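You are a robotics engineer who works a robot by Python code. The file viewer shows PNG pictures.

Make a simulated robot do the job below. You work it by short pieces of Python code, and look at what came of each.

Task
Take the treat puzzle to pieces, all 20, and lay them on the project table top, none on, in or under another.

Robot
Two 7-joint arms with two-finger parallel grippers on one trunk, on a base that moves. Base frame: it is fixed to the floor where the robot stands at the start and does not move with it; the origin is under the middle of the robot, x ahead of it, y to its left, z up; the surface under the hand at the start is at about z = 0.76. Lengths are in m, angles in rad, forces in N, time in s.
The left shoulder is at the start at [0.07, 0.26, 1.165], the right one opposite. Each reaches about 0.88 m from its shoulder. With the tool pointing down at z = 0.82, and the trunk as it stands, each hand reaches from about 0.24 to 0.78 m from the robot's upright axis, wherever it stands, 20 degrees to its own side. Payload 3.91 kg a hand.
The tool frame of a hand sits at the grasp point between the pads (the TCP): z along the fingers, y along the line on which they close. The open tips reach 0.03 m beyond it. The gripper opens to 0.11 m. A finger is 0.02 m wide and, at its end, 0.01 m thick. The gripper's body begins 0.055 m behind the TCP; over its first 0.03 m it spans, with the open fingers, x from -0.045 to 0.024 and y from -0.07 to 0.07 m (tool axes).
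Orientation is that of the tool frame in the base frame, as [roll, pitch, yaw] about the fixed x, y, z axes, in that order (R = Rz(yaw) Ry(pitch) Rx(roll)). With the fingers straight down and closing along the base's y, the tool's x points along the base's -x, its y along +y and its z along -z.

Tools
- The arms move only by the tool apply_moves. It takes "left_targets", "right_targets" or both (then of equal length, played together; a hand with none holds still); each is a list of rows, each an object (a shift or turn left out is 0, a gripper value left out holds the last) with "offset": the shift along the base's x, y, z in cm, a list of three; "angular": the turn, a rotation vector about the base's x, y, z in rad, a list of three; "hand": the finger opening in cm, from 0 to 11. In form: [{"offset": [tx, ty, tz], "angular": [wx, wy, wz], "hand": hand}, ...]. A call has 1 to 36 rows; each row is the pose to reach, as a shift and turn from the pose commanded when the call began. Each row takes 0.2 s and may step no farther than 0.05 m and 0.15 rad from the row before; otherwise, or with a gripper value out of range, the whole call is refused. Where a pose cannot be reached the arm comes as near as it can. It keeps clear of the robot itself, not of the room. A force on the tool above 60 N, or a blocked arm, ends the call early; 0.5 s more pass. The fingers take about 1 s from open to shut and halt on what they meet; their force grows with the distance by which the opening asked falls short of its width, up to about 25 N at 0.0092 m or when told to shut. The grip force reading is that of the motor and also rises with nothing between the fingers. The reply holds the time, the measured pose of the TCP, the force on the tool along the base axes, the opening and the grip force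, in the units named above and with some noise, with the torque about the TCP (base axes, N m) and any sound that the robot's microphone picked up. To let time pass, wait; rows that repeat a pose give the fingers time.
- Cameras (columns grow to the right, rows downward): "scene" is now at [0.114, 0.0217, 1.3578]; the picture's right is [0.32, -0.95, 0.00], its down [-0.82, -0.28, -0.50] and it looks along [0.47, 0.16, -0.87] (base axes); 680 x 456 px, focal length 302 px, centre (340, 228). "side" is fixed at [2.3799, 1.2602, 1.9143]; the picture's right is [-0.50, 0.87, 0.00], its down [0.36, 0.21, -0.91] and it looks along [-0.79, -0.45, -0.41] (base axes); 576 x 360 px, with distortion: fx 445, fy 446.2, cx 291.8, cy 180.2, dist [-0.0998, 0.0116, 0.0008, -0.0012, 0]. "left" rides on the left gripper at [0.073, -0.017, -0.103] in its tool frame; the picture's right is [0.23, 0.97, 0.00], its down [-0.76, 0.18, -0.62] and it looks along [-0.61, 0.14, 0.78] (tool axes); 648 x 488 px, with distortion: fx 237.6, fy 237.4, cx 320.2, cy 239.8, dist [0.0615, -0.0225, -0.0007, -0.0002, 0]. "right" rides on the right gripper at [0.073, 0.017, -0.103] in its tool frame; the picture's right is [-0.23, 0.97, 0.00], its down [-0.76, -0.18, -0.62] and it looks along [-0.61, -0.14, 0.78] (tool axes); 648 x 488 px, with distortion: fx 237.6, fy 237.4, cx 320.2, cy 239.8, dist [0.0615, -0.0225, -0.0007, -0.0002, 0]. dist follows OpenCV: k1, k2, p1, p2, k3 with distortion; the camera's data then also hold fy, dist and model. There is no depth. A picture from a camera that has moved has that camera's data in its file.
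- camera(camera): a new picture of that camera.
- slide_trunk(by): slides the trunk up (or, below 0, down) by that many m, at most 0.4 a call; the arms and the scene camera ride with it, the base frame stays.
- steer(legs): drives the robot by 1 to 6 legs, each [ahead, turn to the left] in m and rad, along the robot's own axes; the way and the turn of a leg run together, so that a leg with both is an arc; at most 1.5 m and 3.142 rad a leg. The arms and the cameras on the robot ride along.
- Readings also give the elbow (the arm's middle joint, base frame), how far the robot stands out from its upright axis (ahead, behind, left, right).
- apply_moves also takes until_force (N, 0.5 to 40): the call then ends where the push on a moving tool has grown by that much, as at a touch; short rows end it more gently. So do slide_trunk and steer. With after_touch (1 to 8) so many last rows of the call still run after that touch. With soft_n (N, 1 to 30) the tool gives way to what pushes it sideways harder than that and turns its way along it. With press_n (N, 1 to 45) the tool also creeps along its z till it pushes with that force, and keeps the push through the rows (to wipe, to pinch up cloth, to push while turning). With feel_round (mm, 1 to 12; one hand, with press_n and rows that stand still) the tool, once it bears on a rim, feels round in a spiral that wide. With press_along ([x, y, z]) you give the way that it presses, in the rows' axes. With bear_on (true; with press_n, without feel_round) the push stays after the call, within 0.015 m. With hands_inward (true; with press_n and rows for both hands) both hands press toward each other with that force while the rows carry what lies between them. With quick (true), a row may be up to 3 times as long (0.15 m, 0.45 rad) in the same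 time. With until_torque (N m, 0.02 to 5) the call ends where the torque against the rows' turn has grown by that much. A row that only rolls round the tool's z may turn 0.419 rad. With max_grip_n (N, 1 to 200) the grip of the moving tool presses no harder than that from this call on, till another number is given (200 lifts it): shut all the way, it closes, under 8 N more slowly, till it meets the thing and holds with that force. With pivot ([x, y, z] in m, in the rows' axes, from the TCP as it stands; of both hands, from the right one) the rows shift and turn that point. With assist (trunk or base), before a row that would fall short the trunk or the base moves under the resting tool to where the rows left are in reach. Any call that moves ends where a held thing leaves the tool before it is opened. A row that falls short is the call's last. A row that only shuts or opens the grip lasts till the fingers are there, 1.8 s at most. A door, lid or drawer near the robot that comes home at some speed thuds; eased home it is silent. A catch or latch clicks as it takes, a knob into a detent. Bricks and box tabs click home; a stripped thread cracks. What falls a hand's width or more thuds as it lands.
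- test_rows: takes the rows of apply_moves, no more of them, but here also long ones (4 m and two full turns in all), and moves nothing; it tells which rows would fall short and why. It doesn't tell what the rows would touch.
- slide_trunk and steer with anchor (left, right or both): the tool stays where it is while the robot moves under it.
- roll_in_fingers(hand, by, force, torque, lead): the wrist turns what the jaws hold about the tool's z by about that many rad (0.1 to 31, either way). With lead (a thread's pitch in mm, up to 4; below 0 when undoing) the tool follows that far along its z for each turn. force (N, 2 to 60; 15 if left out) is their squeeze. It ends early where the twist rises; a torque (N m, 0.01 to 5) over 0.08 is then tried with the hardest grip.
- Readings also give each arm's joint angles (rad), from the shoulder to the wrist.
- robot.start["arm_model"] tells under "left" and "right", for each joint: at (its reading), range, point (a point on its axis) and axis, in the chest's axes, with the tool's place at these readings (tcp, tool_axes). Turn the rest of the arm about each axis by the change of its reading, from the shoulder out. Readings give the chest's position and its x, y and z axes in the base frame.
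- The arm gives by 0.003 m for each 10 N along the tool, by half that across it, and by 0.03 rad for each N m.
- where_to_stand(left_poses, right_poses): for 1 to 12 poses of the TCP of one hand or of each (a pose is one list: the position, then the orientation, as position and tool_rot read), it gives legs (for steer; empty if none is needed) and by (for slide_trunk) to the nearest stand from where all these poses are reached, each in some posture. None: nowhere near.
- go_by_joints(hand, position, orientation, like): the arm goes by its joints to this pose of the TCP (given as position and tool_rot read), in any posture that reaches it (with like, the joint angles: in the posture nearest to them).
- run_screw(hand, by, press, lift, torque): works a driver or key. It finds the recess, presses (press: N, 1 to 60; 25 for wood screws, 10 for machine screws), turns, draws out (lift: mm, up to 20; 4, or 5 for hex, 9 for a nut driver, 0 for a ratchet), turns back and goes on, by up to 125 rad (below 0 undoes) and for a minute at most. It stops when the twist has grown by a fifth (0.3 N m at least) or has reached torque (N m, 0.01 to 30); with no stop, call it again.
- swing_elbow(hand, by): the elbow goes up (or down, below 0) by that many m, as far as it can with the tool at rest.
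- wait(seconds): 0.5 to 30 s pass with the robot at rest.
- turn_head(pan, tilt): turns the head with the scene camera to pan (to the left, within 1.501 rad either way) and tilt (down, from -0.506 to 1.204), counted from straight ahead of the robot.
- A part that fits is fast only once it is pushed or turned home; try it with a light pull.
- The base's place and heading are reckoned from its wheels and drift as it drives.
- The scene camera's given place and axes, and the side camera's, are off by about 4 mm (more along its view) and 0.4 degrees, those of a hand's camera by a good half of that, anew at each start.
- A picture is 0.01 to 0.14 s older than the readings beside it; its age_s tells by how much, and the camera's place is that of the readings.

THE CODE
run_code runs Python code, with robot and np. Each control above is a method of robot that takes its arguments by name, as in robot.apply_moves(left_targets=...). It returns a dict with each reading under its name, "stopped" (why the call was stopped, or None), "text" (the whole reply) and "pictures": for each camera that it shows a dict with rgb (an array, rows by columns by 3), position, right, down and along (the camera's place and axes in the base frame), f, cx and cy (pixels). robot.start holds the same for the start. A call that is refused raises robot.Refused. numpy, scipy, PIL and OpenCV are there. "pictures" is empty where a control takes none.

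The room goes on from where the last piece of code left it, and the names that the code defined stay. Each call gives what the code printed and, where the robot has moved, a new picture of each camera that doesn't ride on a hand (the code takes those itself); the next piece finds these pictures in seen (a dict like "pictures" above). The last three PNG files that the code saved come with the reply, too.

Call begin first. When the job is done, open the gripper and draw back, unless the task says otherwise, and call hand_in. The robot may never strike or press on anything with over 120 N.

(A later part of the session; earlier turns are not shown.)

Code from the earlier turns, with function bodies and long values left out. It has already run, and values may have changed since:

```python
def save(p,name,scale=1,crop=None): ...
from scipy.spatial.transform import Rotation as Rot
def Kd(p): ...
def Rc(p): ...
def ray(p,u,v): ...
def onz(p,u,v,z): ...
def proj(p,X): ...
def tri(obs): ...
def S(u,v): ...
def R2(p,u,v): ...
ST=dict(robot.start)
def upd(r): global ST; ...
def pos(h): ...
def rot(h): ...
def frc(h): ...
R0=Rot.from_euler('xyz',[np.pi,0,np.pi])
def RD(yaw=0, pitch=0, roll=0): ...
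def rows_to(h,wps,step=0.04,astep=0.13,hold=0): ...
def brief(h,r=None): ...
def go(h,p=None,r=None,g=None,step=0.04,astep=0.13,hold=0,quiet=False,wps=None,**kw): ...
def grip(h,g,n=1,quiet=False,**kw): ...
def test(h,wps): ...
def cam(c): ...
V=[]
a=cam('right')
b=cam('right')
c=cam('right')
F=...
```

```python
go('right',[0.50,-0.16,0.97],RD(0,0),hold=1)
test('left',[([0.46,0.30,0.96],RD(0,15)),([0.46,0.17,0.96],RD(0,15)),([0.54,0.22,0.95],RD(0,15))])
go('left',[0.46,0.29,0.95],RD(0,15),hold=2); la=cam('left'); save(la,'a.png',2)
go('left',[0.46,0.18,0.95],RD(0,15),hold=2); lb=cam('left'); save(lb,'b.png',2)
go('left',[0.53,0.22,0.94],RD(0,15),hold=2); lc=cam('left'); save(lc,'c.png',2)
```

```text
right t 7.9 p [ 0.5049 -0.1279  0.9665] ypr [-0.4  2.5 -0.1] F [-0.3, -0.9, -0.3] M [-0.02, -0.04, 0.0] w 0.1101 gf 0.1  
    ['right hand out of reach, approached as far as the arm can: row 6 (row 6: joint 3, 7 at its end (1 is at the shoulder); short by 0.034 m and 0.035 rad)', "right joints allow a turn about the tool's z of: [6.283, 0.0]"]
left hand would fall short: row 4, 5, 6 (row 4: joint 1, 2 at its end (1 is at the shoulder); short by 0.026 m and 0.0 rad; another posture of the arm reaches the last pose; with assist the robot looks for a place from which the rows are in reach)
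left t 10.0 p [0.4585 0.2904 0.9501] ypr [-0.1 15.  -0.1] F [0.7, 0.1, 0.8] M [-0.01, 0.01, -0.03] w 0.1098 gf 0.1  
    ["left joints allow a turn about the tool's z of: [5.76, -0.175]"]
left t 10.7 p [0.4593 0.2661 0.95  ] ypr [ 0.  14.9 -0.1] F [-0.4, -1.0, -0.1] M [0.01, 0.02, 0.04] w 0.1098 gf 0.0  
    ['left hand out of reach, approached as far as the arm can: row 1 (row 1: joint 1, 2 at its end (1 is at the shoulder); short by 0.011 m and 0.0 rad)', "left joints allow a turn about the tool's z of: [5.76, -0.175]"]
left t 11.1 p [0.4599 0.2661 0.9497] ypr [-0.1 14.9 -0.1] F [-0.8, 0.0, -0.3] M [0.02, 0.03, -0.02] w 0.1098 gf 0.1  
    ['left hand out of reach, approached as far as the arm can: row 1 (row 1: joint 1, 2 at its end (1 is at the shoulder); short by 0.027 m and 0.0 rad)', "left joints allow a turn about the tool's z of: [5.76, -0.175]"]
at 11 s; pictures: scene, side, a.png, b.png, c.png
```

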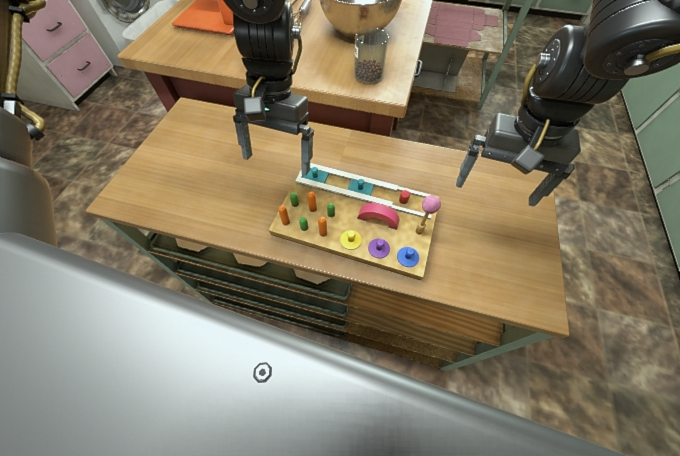

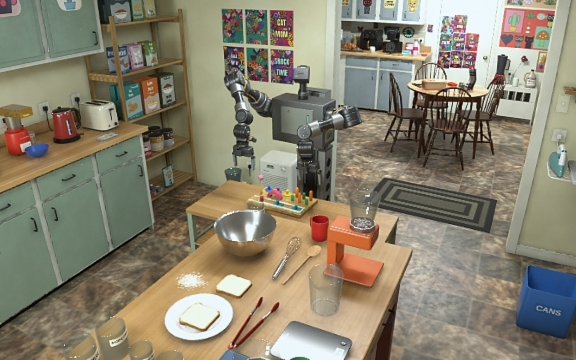

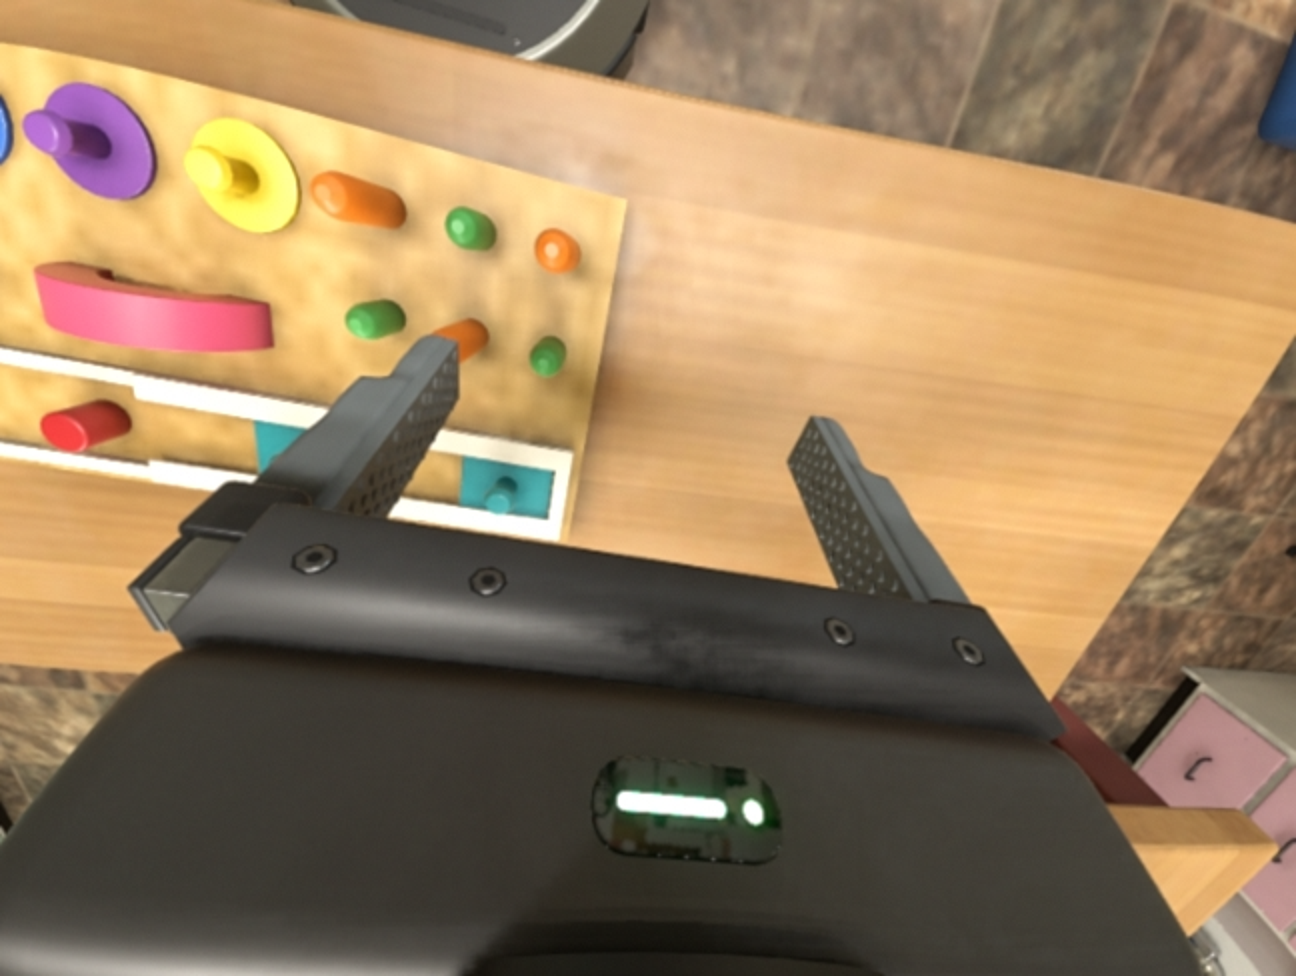

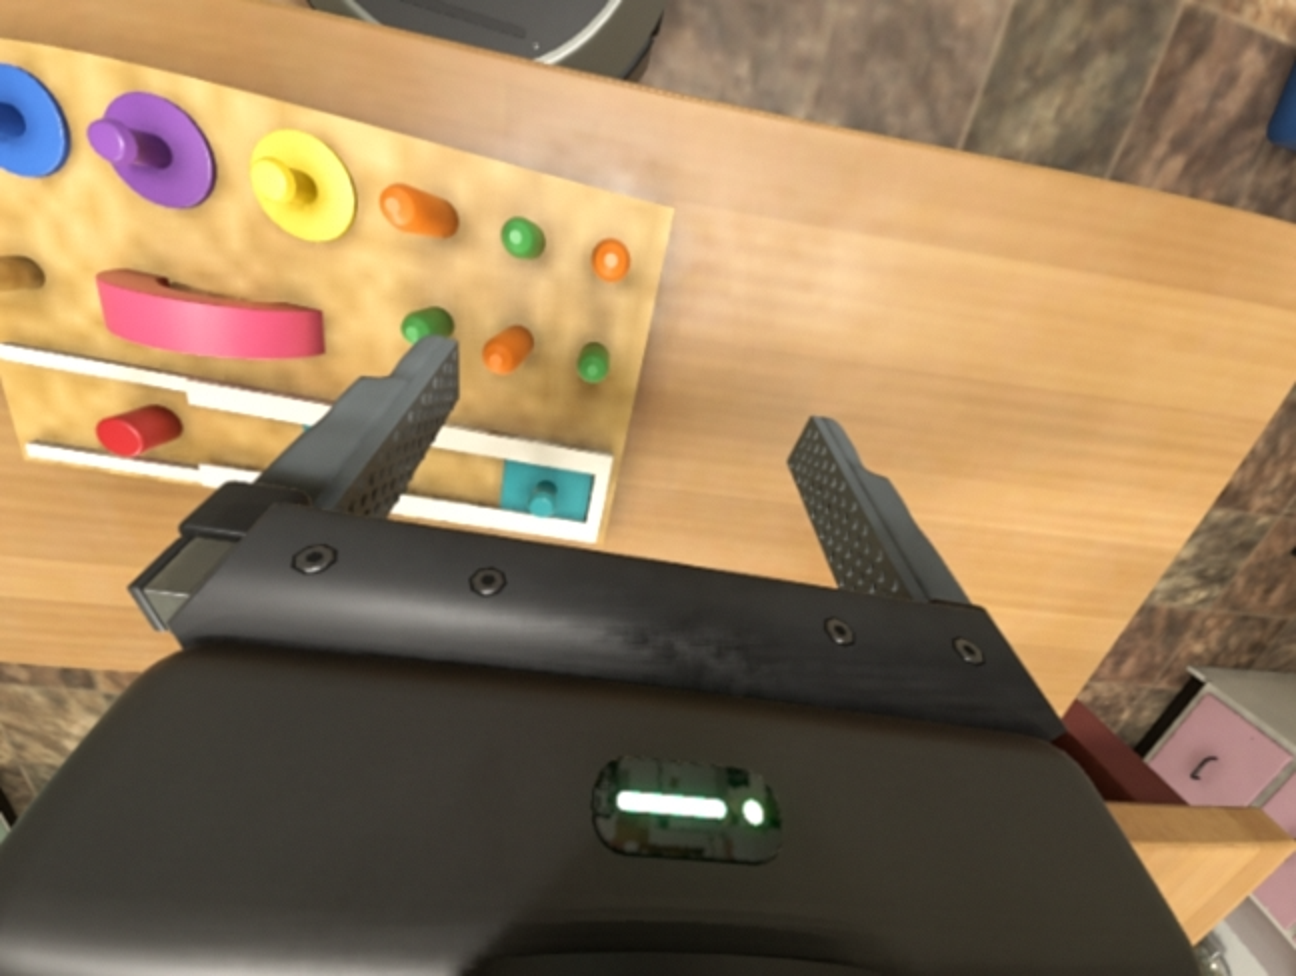

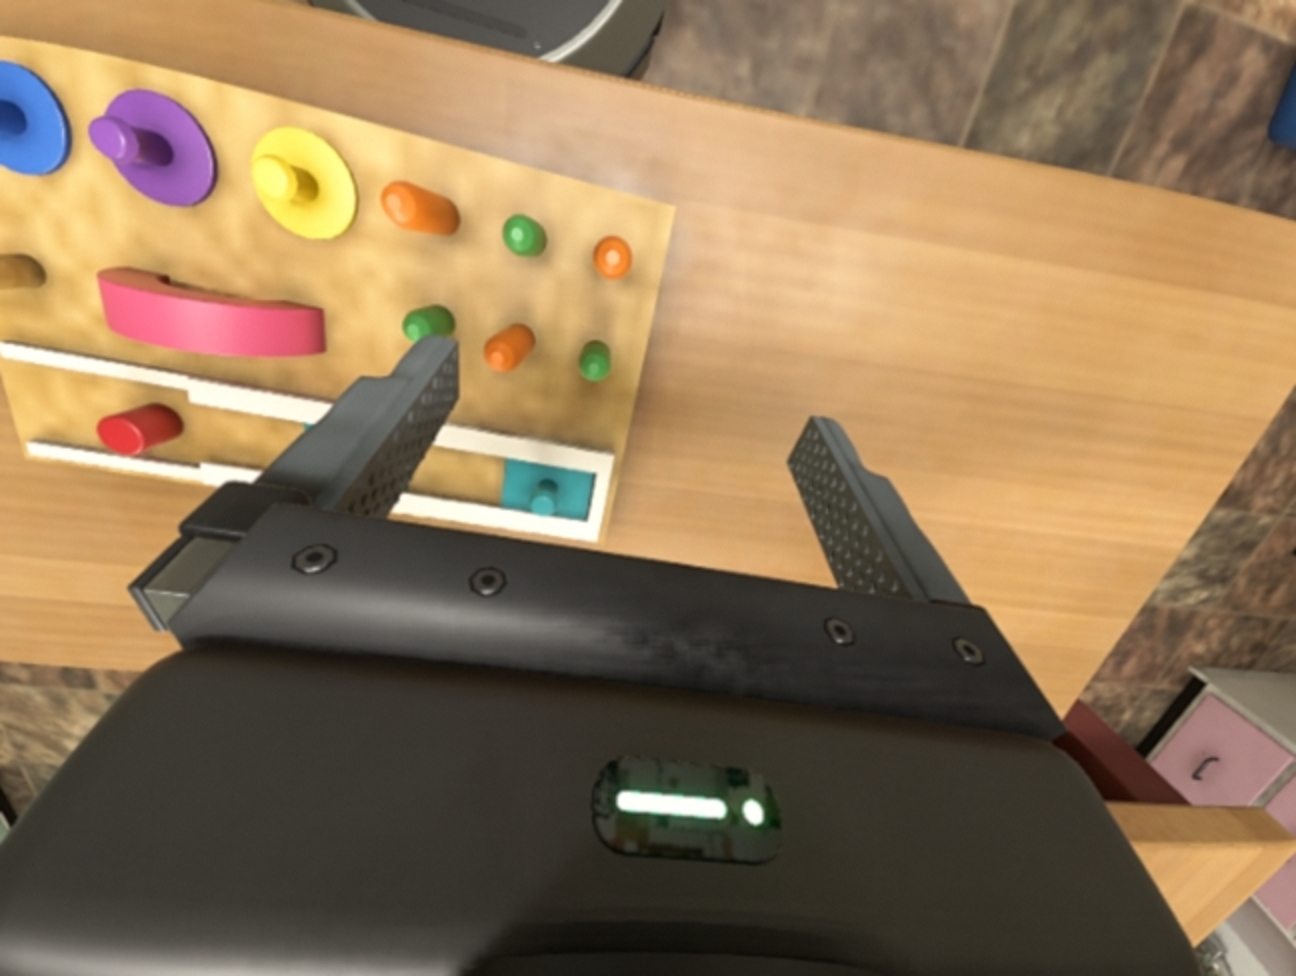

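```python
from scipy.optimize import least_squares
AM=robot.start['arm_model']
def fk(h,q,full=False):
    m=AM[h]; Rm=np.eye(3); t=np.zeros(3); pts=[]
    for i in range(7):
        ax=np.array(m['axis'][i]); ax=ax/np.linalg.norm(ax); pt=np.array(m['point'][i])
        pts.append(Rm@pt+t)
        Ri=Rot.from_rotvec(ax*(q[i]-m['at'][i])).as_matrix()
        t=t+Rm@(pt-Ri@pt); Rm=Rm@Ri
    p=Rm@np.array(m['tcp'])+t; A=Rm@np.array(m['tool_axes']).T
    c0=np.array(ST['chest position'])
    if full: return p+c0,A,np.array(pts)+c0
    return p+c0,A
for h in ['left','right']:
    print(ST[h+'_joint angles'],fk(h,ST[h+'_joint angles'])[0],pos(h))
print(ST['chest position'])
def ik(h,p,r,q0,w=0.01):
    rg=np.array(AM[h]['range']); mid=rg.mean(1); half=(rg[:,1]-rg[:,0])/2
    Rm=r.as_matrix()
    def f(q):
        pp,A=fk(h,q)
        return np.r_[(pp-p)*10,Rot.from_matrix(A@Rm.T).as_rotvec()*2,w*((q-mid)/half)**3]
    s=least_squares(f,np.clip(q0,rg[:,0]+1e-3,rg[:,1]-1e-3),bounds=(rg[:,0],rg[:,1]),max_nfev=60)
    return s.x,np.linalg.norm(s.fun[:6]),np.min(np.minimum(s.x-rg[:,0],rg[:,1]-s.x))
rng=np.random.default_rng(0)
def sols(h,p,r,n=14):
    rg=np.array(AM[h]['range']); out=[]
    for i in range(n):
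        q,e,m=ik(h,np.array(p),r,rng.uniform(rg[:,0],rg[:,1]),0.03)
        if e<0.01 and all(np.linalg.norm(q-o[0])>0.4 for o in out): out.append((q,m))
    for q,m in out: print('  ',np.round(q,2),round(m,2),'elbow',fk(h,q,True)[2][3])
    return out
for yaw in [0,180,-90,90]:
    print('right',yaw); sols('right',[0.48,-0.03,0.86],RD(yaw))
    print('left',yaw); sols('left',[0.46,0.25,0.86],RD(yaw))
```

```text
[-1.155, 2.564, 1.047, 1.887, -1.278, 0.487, 2.805] [0.4608 0.2669 0.9497] [0.4599 0.2661 0.9497]
[2.274, 0.047, -2.557, 1.847, -0.524, 0.515, -3.016] [ 0.5068 -0.1269  0.9653] [ 0.5064 -0.1275  0.9672]
[0.0009, 0.0017, 1.1642]
right 0
   [ 1.85 -0.02 -2.16  1.73 -0.95  0.19 -2.99] 0.01 elbow [ 0.4383 -0.2268  1.2536]
left 0
   [ 1.79  0.61 -2.07  2.04 -1.16 -0.01  2.96] 0.04 elbow [0.393  0.4544 1.2201]
right 180
   [ 1.78  0.02 -2.04  1.71 -1.08  0.15  0.11] 0.39 elbow [ 0.4441 -0.2395  1.2305]
left 180
   [ 1.81  0.59 -2.11  2.05 -1.13  0.   -0.17] 0.34 elbow [0.3936 0.451  1.2275]
right -90
   [ 1.79  0.02 -2.05  1.71 -1.08  0.15 -1.46] 0.39 elbow [ 0.444  -0.2393  1.231 ]
left -90
   [ 1.81  0.59 -2.11  2.05 -1.13  0.    1.4 ] 0.34 elbow [0.3936 0.4511 1.2273]
right 90
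   [ 1.78  0.02 -2.04  1.71 -1.09  0.14  1.67] 0.38 elbow [ 0.4443 -0.2402  1.2294]
left 90
at 11 s; pictures: none, as the robot has not moved
```

```python
qR=np.array([1.78,0.02,-2.04,1.71,-1.08,0.15,0.11]); qL=np.array([1.81,0.59,-2.11,2.05,-1.13,0,-0.17])
for dz in [0,0.08,0.15]:
    print('trunk',dz)
    for h,q0,P in [('right',qR,[(0.42,0.1),(0.42,-0.03),(0.55,0.12),(0.55,0.23),(0.42,-0.28),(0.68,-0.28),(0.68,-0.1)]),('left',qL,[(0.41,0.16),(0.42,0.03),(0.55,0.23),(0.55,0.0),(0.42,0.4),(0.65,0.4),(0.42,0.6),(0.6,0.6)])]:
        o=[]
        for x,y in P:
            q,e,m=ik(h,np.array([x,y,0.80-dz]),RD(180),q0,0.03); q2,e2,m2=ik(h,np.array([x,y,0.95-dz]),RD(180),q,0.03)
            o.append((x,y,round(m,2) if e<0.01 else 'X',round(m2,2) if e2<0.01 else 'X'))
        print(h,[tuple(map(str,k)) for k in o])
```

```text
trunk 0
right [('0.42', '0.1', '0.09', '0.12'), ('0.42', '-0.03', '0.38', '0.42'), ('0.55', '0.12', 'X', 'X'), ('0.55', '0.23', 'X', 'X'), ('0.42', '-0.28', '0.33', '0.24'), ('0.68', '-0.28', '0.33', '0.24'), ('0.68', '-0.1', '0.05', '0.13')]
left [('0.41', '0.16', '0.37', '0.26'), ('0.42', '0.03', '0.38', '0.42'), ('0.55', '0.23', '0.36', '0.33'), ('0.55', '0.0', '0.29', '0.3'), ('0.42', '0.4', '0.29', '0.18'), ('0.65', '0.4', '0.31', '0.25'), ('0.42', '0.6', '0.25', '0.0'), ('0.6', '0.6', '0.15', '0.02')]
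trunk 0.08
right [('0.42', '0.1', '0.09', '0.1'), ('0.42', '-0.03', '0.35', '0.4'), ('0.55', '0.12', 'X', 'X'), ('0.55', '0.23', 'X', 'X'), ('0.42', '-0.28', '0.37', '0.3'), ('0.68', '-0.28', '0.11', '0.3'), ('0.68', '-0.1', 'X', '0.17')]
left [('0.41', '0.16', '0.37', '0.32'), ('0.42', '0.03', '0.35', '0.4'), ('0.55', '0.23', '0.38', '0.35'), ('0.55', '0.0', '0.26', '0.3'), ('0.42', '0.4', '0.37', '0.23'), ('0.65', '0.4', '0.42', '0.28'), ('0.42', '0.6', '0.4', '0.12'), ('0.6', '0.6', 'X', '0.18')]
trunk 0.15
right [('0.42', '0.1', '0.09', '0.09'), ('0.42', '-0.03', '0.34', '0.38'), ('0.55', '0.12', 'X', 'X'), ('0.55', '0.23', 'X', 'X'), ('0.42', '-0.28', '0.41', '0.33'), ('0.68', '-0.28', 'X', '0.33'), ('0.68', '-0.1', 'X', '0.05')]
left [('0.41', '0.16', '0.38', '0.37'), ('0.42', '0.03', '0.34', '0.38'), ('0.55', '0.23', '0.4', '0.36'), ('0.55', '0.0', '0.19', '0.29'), ('0.42', '0.4', '0.45', '0.29'), ('0.65', '0.4', 'X', 'X'), ('0.42', '0.6', '0.51', '0.25'), ('0.6', '0.6', 'X', '0.15')]
at 11 s; pictures: none, as the robot has not moved
```

```python
go('left',[0.45,0.40,1.05],RD(0,0),hold=1)
go('right',[0.50,-0.12,1.05],RD(0,0),hold=1)
def gbj(h,p,r,q0):
    q,e,m=ik(h,np.array(p),r,q0,0.03); print('ik',q,e,m)
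    res=upd(robot.go_by_joints(hand=h,position=[float(x) for x in p],orientation=[float(x) for x in r.as_euler('xyz')],like=[float(x) for x in q])); brief(h); print(ST[h+'_joint angles'])
upd(robot.slide_trunk(by=0.04)); brief('left')
try: gbj('left',[0.47,0.36,1.04],RD(180),qL)
except robot.Refused as e: print('refused',e)
try: gbj('right',[0.48,-0.18,1.04],RD(180),qR)
except robot.Refused as e: print('refused',e)
```

```text
left t 12.8 p [0.45   0.3987 1.0498] ypr [-0.1  0.2 -0.3] F [0.4, 1.5, -0.4] M [0.03, 0.02, 0.0] w 0.1098 gf 0.1  
    ["left joints allow a turn about the tool's z of: [5.585, -0.349]"]
right t 14.0 p [ 0.5001 -0.1198  1.0509] ypr [ 0.   0.3 -0.1] F [-0.4, 0.2, 0.4] M [0.0, -0.01, 0.02] w 0.1101 gf 0.0  
    ["right joints allow a turn about the tool's z of: [6.109, 0.0]"]
left t 15.2 p [0.4501 0.3986 1.088 ] ypr [-0.1  0.2 -0.4] F [-0.5, 0.5, -0.1] M [0.0, 0.01, 0.0] w 0.1098 gf 0.0  
ik [ 2.2454  0.8139 -2.2439  2.0092 -1.2454  0.3392 -0.4736] 0.0002972131326009106 0.22068669321774914
left t 21.1 p [0.4705 0.3605 1.0399] ypr [-179.9    0.1    0.1] F [0.6, -0.5, 0.3] M [0.05, -0.03, 0.0] w 0.1098 gf 0.2  
[2.243, 0.822, -2.236, 2.011, -1.251, 0.337, -0.478]
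ik [ 2.1515  0.4043 -2.0905  1.9951 -1.1082  0.3746 -0.0321] 0.00017842508480270624 0.3579276296954508
right t 24.9 p [ 0.4799 -0.1795  1.0405] ypr [179.8   0.1   0. ] F [-0.3, -0.1, 1.0] M [0.03, 0.01, 0.02] w 0.1101 gf 0.0  
[2.136, 0.412, -2.068, 1.997, -1.131, 0.367, -0.033]
at 25 s; pictures: scene, side
```

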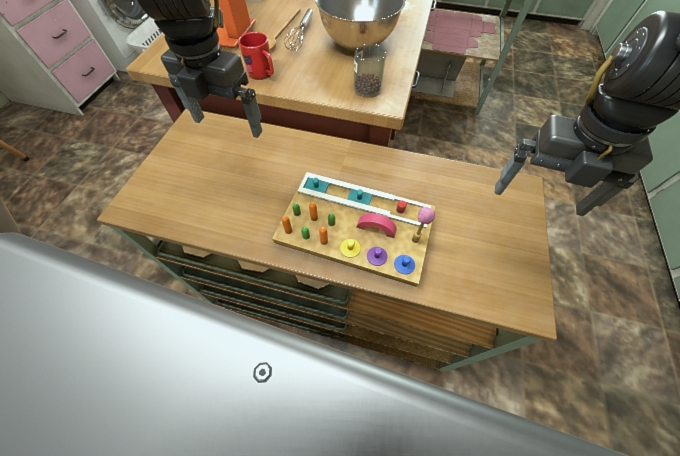

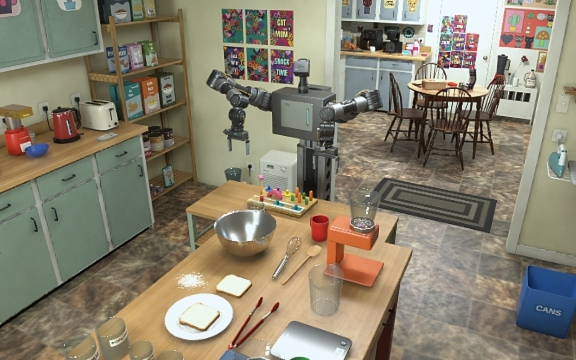

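```python
def brief(h,r=None):
    r=r or ST
    e=rot(h)*R0.inv(); y=e.as_euler('ZYX',degrees=True); y[0]%=360
    print(h[0],'t',r['time'],'p',pos(h),'ypr',np.round(y,1),'F',r[h+'_force'],'M',r[h+'_moment'],'w',r[h+'_grip_width'],'gf',r[h+'_grasp_force'],'STOP:' if r['stopped'] else '',r['stopped'] or '')
    ex=[ln for ln in r['text'].split('\n') if not any(ln.startswith(k) for k in ['time','left_','right_','trunk travel','robot x','stands out','chest','head pan','left joints allow','right joints allow'])]
    if ex: print('   ',ex)
def short(res): return 'out of reach' in res['text']
def fine(h,p,r,tol=0.0007,n=3,g=None,quiet=False,**kw):
    p=np.array(p,float)
    res=go(h,p,r,g,hold=1,quiet=True,**kw)
    if res['stopped'] or short(res): brief(h); raise Exception('stopped or short')
    for i in range(n):
        if np.linalg.norm(pos(h)-p)<tol and (r*rot(h).inv()).magnitude()<0.005: break
        res=go(h,p,r,hold=1,quiet=True)
        if res['stopped'] or short(res): brief(h); raise Exception('stopped or short')
    if not quiet: brief(h)
    return res
fine('left',[0.45,0.25,0.93],RD(180,10)); ld=cam('left'); save(ld,'a.png',2)
fine('left',[0.45,0.13,0.93],RD(180,10)); le=cam('left'); save(le,'b.png',2)
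fine('left',[0.54,0.16,0.93],RD(180,10)); lf=cam('left'); save(lf,'c.png',2)
```

```text
l t 28.0 p [0.4501 0.2492 0.9312] ypr [180.3   9.7   0. ] F [-0.6, 0.0, 0.0] M [0.0, -0.02, 0.01] w 0.1098 gf 0.1  
l t 31.3 p [0.4513 0.1316 0.9296] ypr [180.3   9.7   0.1] F [0.4, 0.0, 0.4] M [-0.01, 0.02, 0.0] w 0.1098 gf 0.0  
l t 33.1 p [0.5397 0.1602 0.93  ] ypr [180.1  10.1  -0.2] F [-0.1, -0.4, 0.4] M [0.0, 0.0, 0.01] w 0.1098 gf 0.0
at 33 s; pictures: scene, side, a.png, b.png, c.png
```

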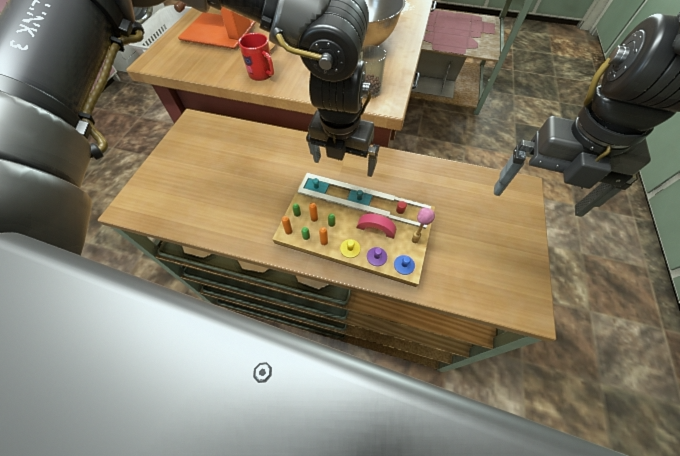

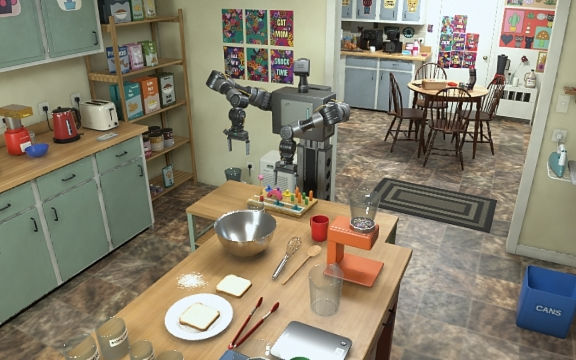

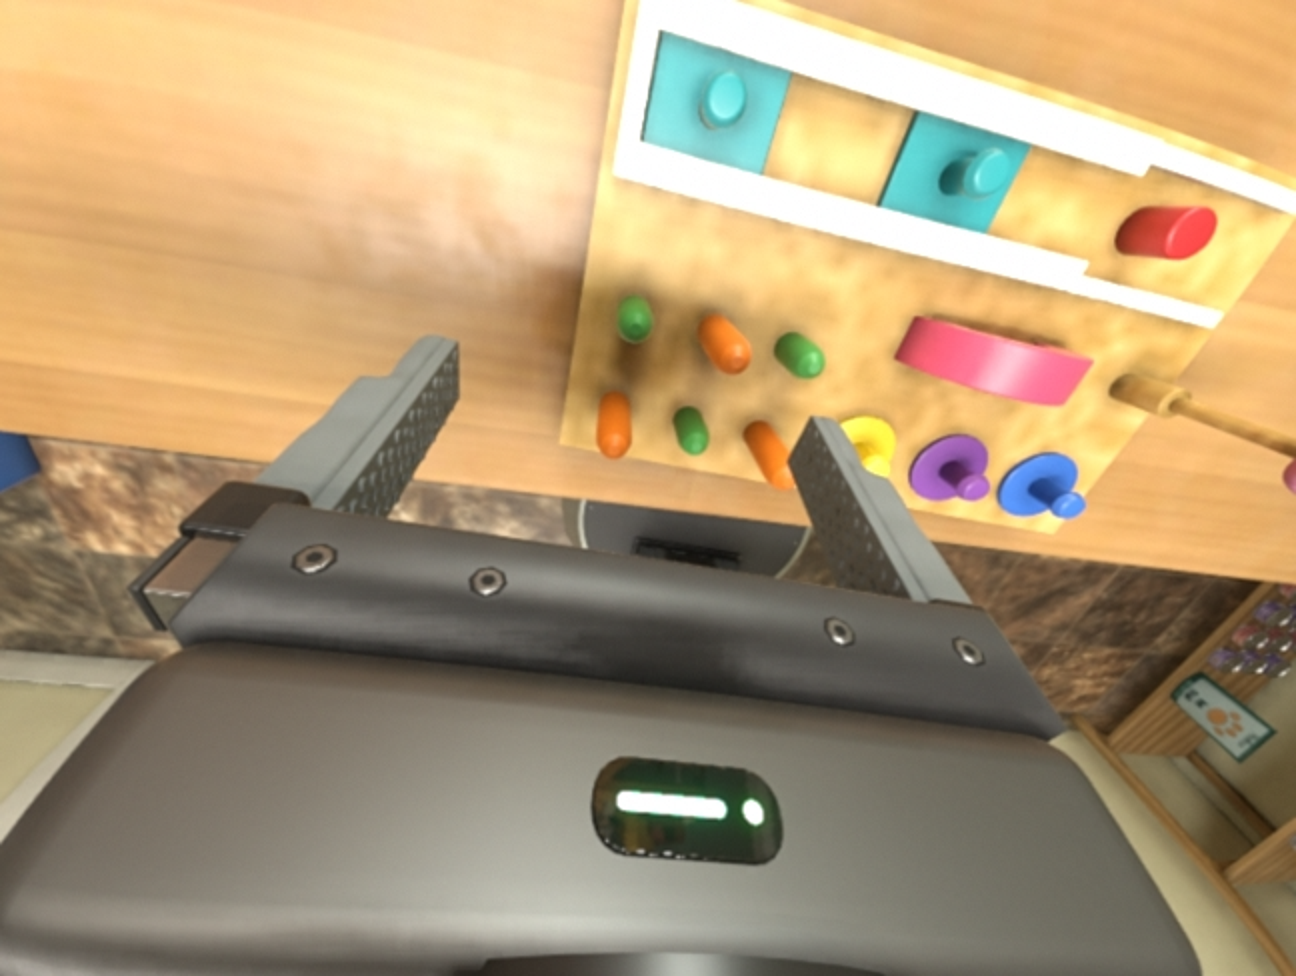

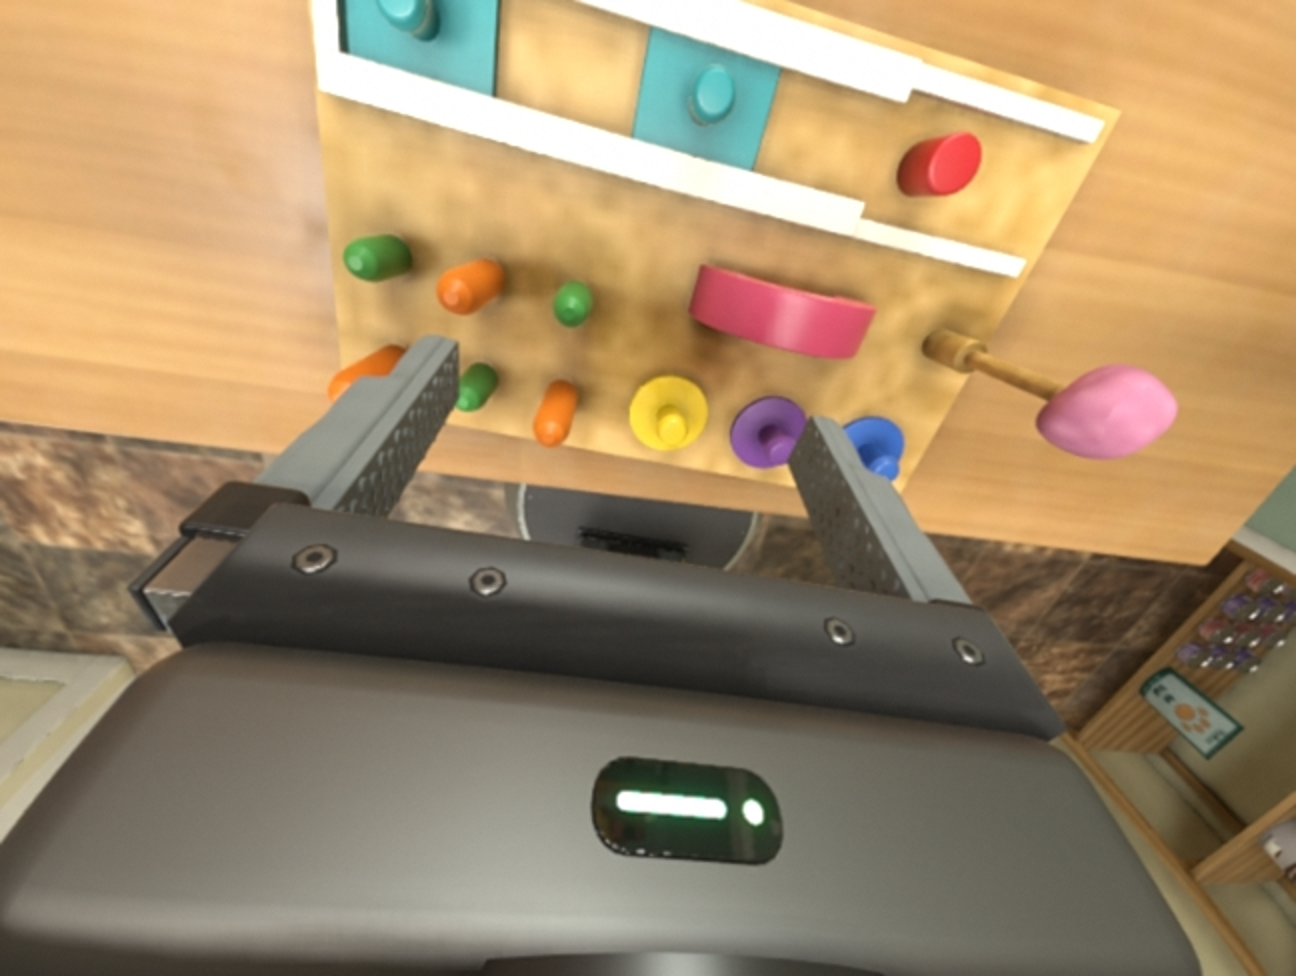

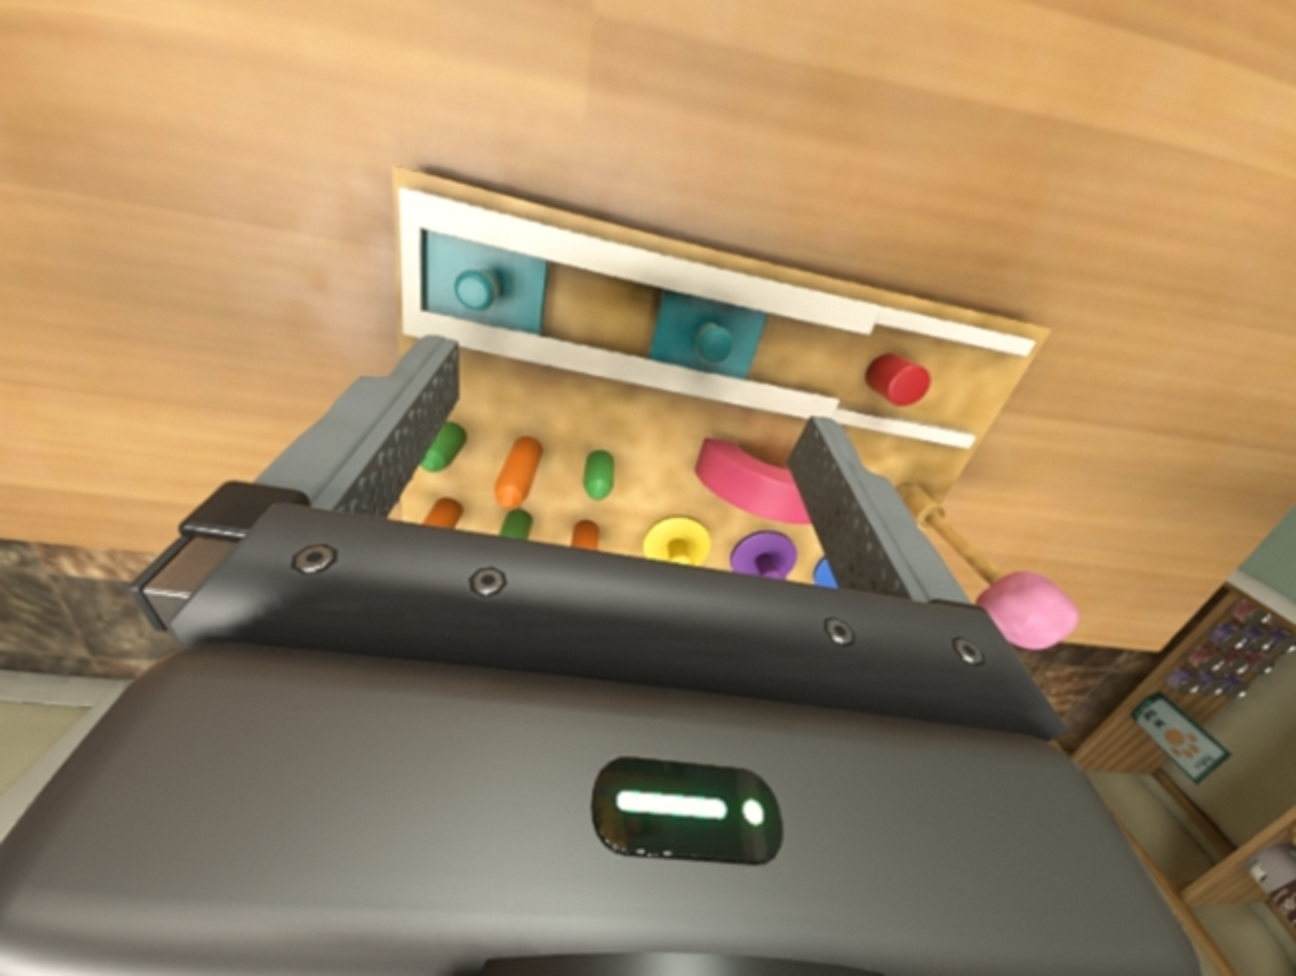

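```python
go('left',[0.48,0.36,0.96],RD(180,0),hold=1)
fine('right',[0.45,-0.04,0.97],RD(180,10)); rd=cam('right'); save(rd,'a.png',2)
fine('right',[0.52,0.01,0.97],RD(180,10)); re_=cam('right'); save(re_,'b.png',2)
fine('right',[0.46,-0.14,0.93],RD(180,10)); rf=cam('right'); save(rf,'c.png',2)
```

```text
l t 35.0 p [0.4803 0.3579 0.961 ] ypr [180.1   0.1   0. ] F [-0.3, -0.5, 0.2] M [-0.01, -0.01, 0.0] w 0.1098 gf 0.1  
r t 38.0 p [ 0.4491 -0.0405  0.9696] ypr [179.8  10.4   0.4] F [0.2, 0.1, 0.8] M [0.02, 0.0, 0.0] w 0.1101 gf 0.0  
r t 41.0 p [0.5197 0.0103 0.9695] ypr [180.2  10.3  -0.1] F [0.4, 0.5, 1.1] M [0.04, -0.04, 0.01] w 0.1101 gf 0.0  
r t 44.4 p [ 0.4604 -0.1404  0.9296] ypr [180.3   9.9   0. ] F [-1.1, 0.1, -0.1] M [0.01, 0.01, 0.0] w 0.1101 gf 0.1
at 44 s; pictures: scene, side, a.png, b.png, c.png
```

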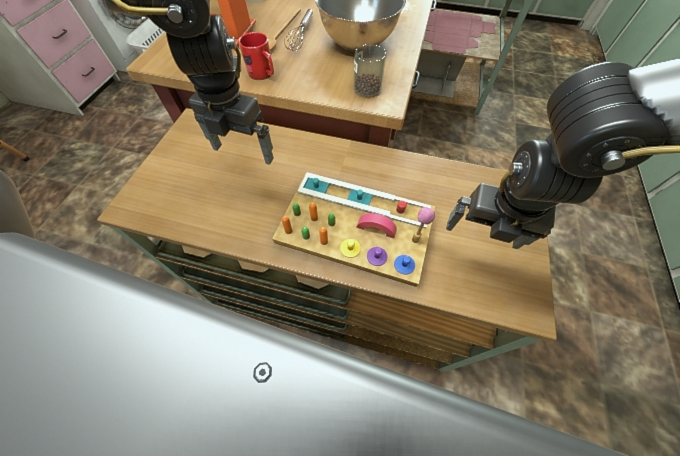

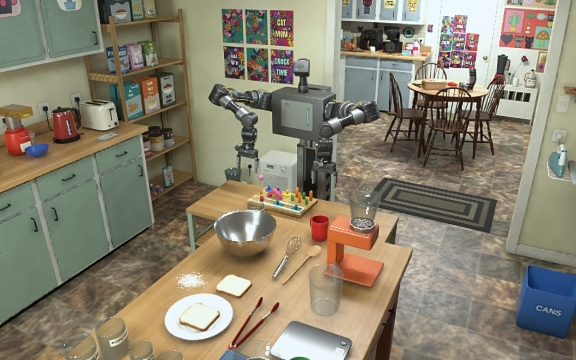

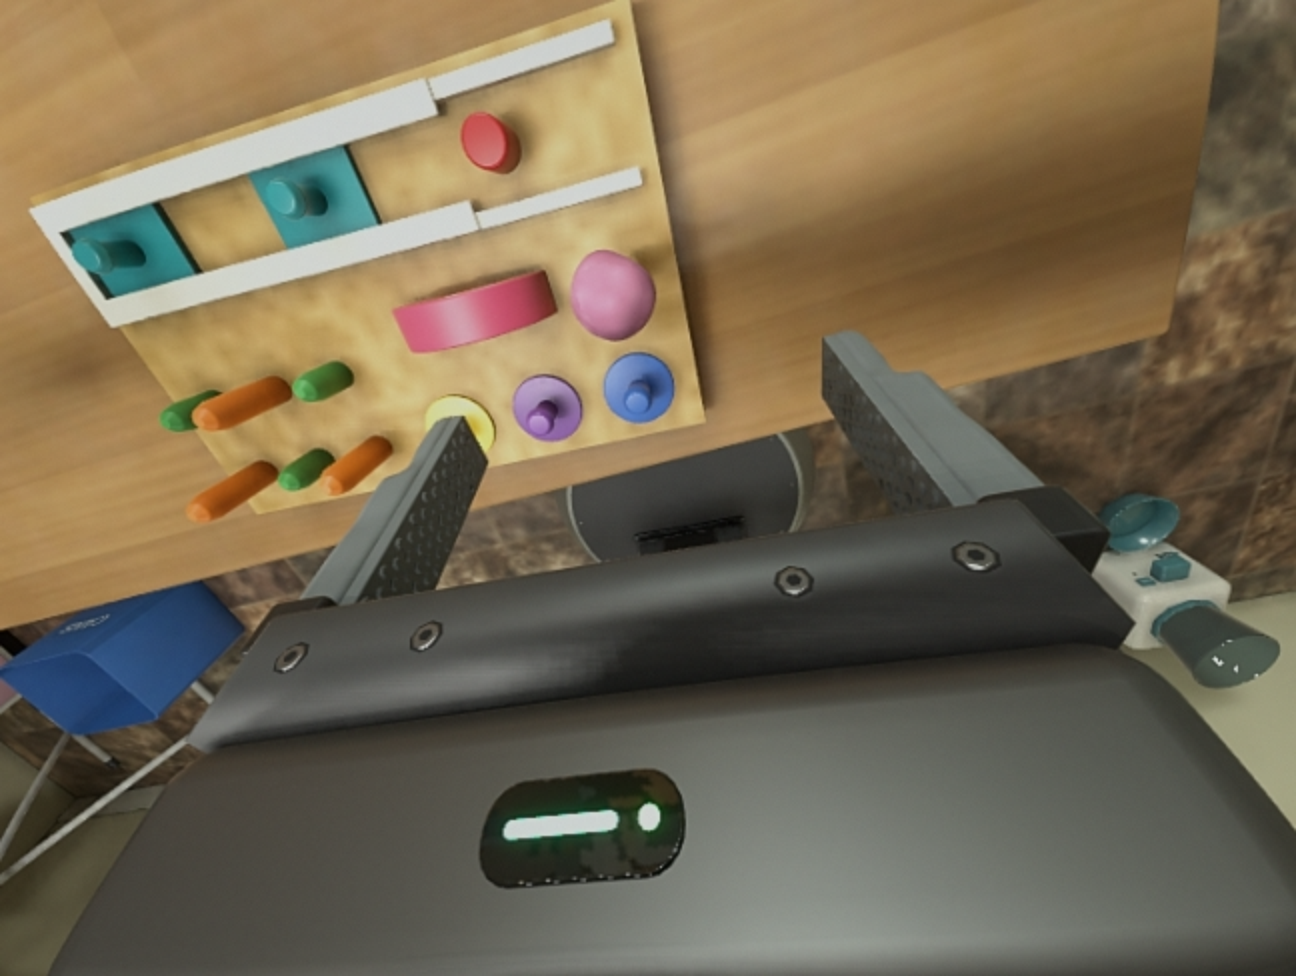

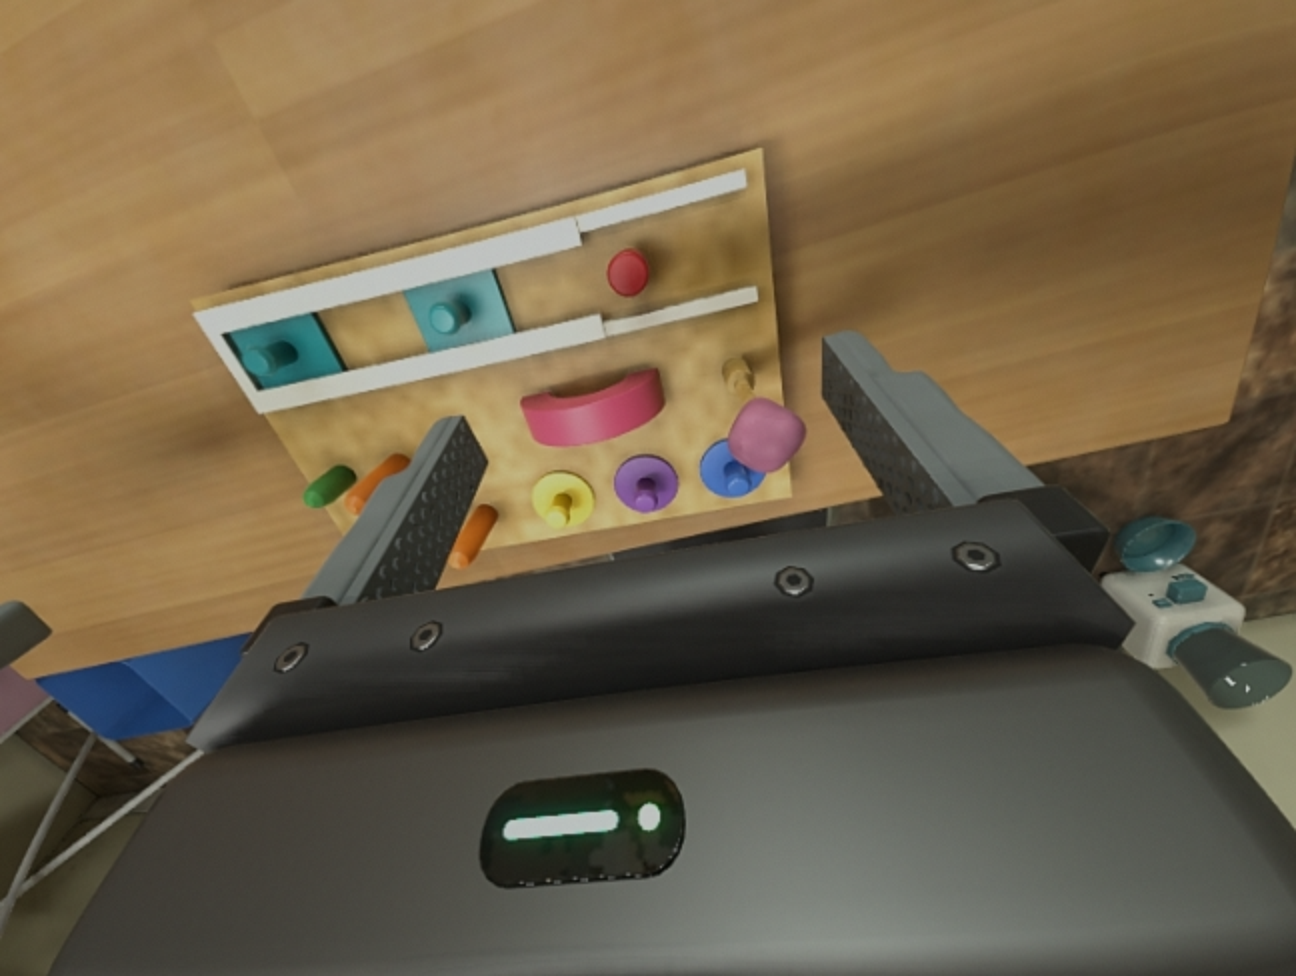

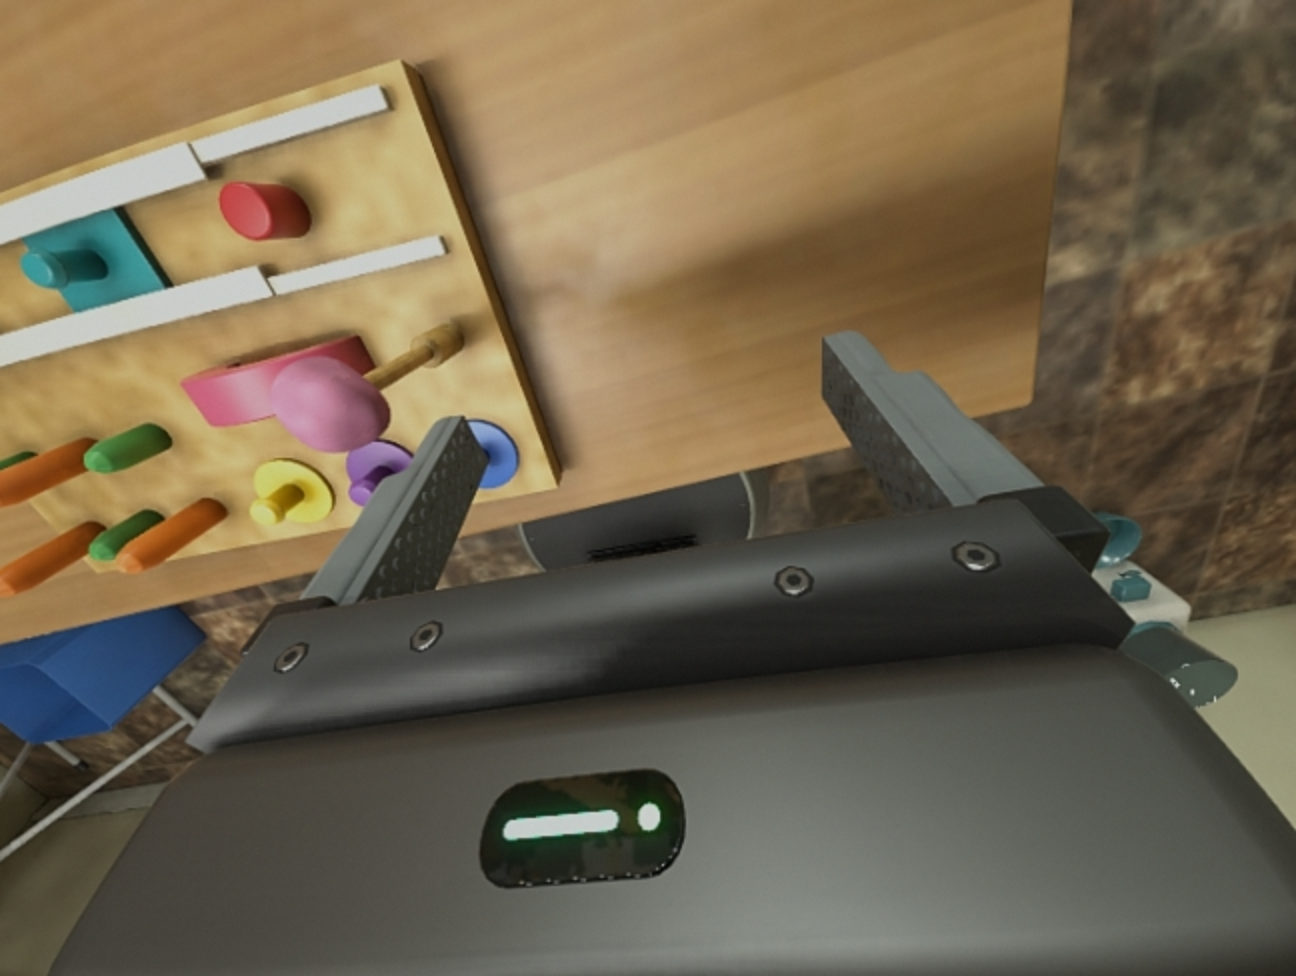

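```python
VW={'a':(a,'right'),'b':(b,'right'),'c':(c,'right'),'rd':(rd,'right'),'re':(re_,'right'),'rf':(rf,'right'),'la':(la,'left'),'lb':(lb,'left'),'ld':(ld,'left'),'le':(le,'left'),'lf':(lf,'left')}
OB={
'blue':dict(a=(645,274),b=(482,313),c=(457,64),rd=(638,399),re=(738,485),ld=(1069,506)),
'purple':dict(a=(768,241),b=(593,285),c=(596,21),rd=(539,421),re=(646,501),la=(41,130),lb=(106,139),ld=(972,488)),
'yellow':dict(a=(902,205),b=(714,254),la=(204,166),lb=(270,179),le=(673,432),re=(557,517),rf=(264,513)),
'red':dict(a=(758,497),b=(618,522),c=(626,372),rd=(484,139),re=(628,273),rf=(246,209),la=(62,431),lb=(119,436),ld=(1191,233),le=(955,162),lf=(907,383)),
'teal2':dict(a=(1180,427),c=(1086,269),rd=(89,255),re=(257,362),la=(498,501),lb=(541,505),ld=(725,96),lf=(474,290)),
'teal1':dict(b=(784,494),c=(823,329),rd=(284,197),re=(445,319),rf=(40,268),ld=(986,171),le=(714,92),lf=(714,343)),
'ball':dict(a=(649,450),c=(416,243),rd=(613,295),re=(766,434),rf=(330,404),le=(1106,411),lf=(1027,610)),
'cA':dict(a=(568,226),b=(416,263),c=(380,30),rd=(705,422),re=(791,496),rf=(557,487),ld=(1056,534)),
'cB':dict(a=(650,547),b=(533,567),c=(527,449),re=(763,148),rf=(402,60),le=(1121,112),lf=(1050,329),lb=(24,459)),
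'cC':dict(a=(1280,37),b=(1086,74),la=(627,199),lb=(673,208),ld=(560,442)),
'cD':dict(lf=(394,168),re=(191,300)),
'lipn':dict(a=(785,453),b=(646,480),c=(659,326),rd=(470,200),re=(601,314),rf=(259,265),ld=(1088,262),le=(864,203),lf=(838,399),la=(134,396),lb=(187,403)),
'lipf':dict(a=(791,506),b=(659,528),c=(673,391),rd=(438,112),re=(582,245),rf=(205,177),ld=(1145,176),le=(907,102),lf=(871,334),la=(149,460),lb=(199,464)),
'railc':dict(a=(1236,345),b=(1054,379),c=(1154,174),rd=(113,327),re=(259,413),ld=(614,176),le=(320,91),la=(572,451),lb=(612,456),lf=(404,334)),
'o1':dict(a=(1110,145),b=(872,205),la=(325,193),lb=(394,206),le=(549,435)),
'g1':dict(a=(1186,126),b=(961,183),la=(460,227),lb=(516,237),ld=(694,446)),
'o3':dict(b=(1116,141),la=(553,250),lb=(611,260),ld=(613,446)),
'g2':dict(a=(1055,285),c=(929,71),la=(356,322),ld=(809,366),le=(572,313),rd=(301,388),rf=(93,461)),
'o2':dict(a=(1210,259),b=(983,312),lb=(496,359),ld=(737,361),le=(452,297)),
'g3':dict(a=(1272,236),b=(1060,283),la=(545,364),lb=(593,371),ld=(633,326),le=(356,262)),
'tA':dict(a=(144,307),b=(29,338),rd=(1168,331),re=(1230,421),rf=(1031,403),le=(1209,565),lf=(1165,651)),
}
def corr(p,x):
    q=dict(p); Rm=Rc(p); R2_=Rot.from_rotvec(x[3:6]).as_matrix()@Rm
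    q['position']=np.array(p['position'])+Rm.T@x[:3]; q['right'],q['down'],q['along']=R2_; return q
names=list(OB); vn=list(VW)
X0=np.array([tri([R2(VW[k][0],*uv) for k,uv in OB[n].items()])[0] for n in names])
def resid(x):
    he={'left':x[:6],'right':x[6:12]}; pv=x[12:12+6*len(vn)].reshape(-1,6); X=x[12+6*len(vn):].reshape(-1,3); out=[]
    for j,k in enumerate(vn):
        p=corr(VW[k][0],he[VW[k][1]]+pv[j]); idx=[i for i,n in enumerate(names) if k in OB[n]]
        uv=np.array([OB[names[i]][k] for i in idx])/2-.25
        out.append(((proj(p,X[idx])-uv)/0.7).ravel())
    sg=np.array([.0025]*3+[.0045]*3)
    out+= [x[:6]/sg,x[6:12]/sg,(pv/np.array([.0005]*3+[.001]*3)).ravel()]
    return np.concatenate(out)
sol=least_squares(resid,np.r_[np.zeros(12+6*len(vn)),X0.ravel()],loss='soft_l1',x_scale=0.001)
HE={'left':sol.x[:6],'right':sol.x[6:12]}; print(HE, np.sqrt(np.mean(sol.fun**2)))
P={n:x for n,x in zip(names,sol.x[12+6*len(vn):].reshape(-1,3))}
for n,x0 in zip(names,X0): print(n,P[n],x0)
```

```text
{'left': array([ 0.0017, -0.0012, -0.0033,  0.0029,  0.0003, -0.0004]), 'right': array([ 0.0003, -0.    ,  0.0019, -0.0045, -0.0036,  0.0034])} 0.7465790012287203
blue [ 0.416  -0.0257  0.8093] [ 0.4155 -0.0258  0.8085]
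purple [0.4151 0.0362 0.8104] [0.4156 0.0366 0.8091]
yellow [0.4146 0.0985 0.8097] [0.4157 0.0994 0.8119]
red [0.554  0.0159 0.8089] [0.5539 0.0166 0.8086]
teal2 [0.5521 0.2345 0.8112] [0.5518 0.2345 0.8124]
teal1 [0.5533 0.1203 0.8106] [0.5529 0.121  0.8115]
ball [ 0.4839 -0.0346  0.8868] [ 0.4832 -0.0338  0.8869]
cA [ 0.3843 -0.0634  0.7826] [ 0.3841 -0.0626  0.7841]
cB [ 0.593  -0.0618  0.7816] [ 0.5928 -0.0614  0.7823]
cC [0.3801 0.2772 0.7809] [0.3819 0.2765 0.782 ]
cD [0.5894 0.2776 0.7829] [0.5886 0.2766 0.7863]
lipn [0.5351 0.0377 0.7912] [0.5351 0.0385 0.7914]
lipf [0.5718 0.0383 0.7924] [0.5718 0.039  0.7925]
railc [0.5193 0.2717 0.7914] [0.5194 0.2708 0.7937]
o1 [0.4123 0.1614 0.8397] [0.4135 0.1614 0.8405]
g1 [0.4118 0.206  0.8184] [0.413  0.2062 0.8188]
o3 [0.4115 0.25   0.8398] [0.4132 0.2499 0.8418]
g2 [0.464  0.1617 0.818 ] [0.4646 0.1625 0.8188]
o2 [0.4637 0.2056 0.8407] [0.4641 0.2058 0.8416]
g3 [0.4636 0.2508 0.8179] [0.4641 0.2504 0.8195]
tA [ 0.3708 -0.3528  0.7567] [ 0.369  -0.3533  0.7561]
at 44 s; pictures: none, as the robot has not moved
```

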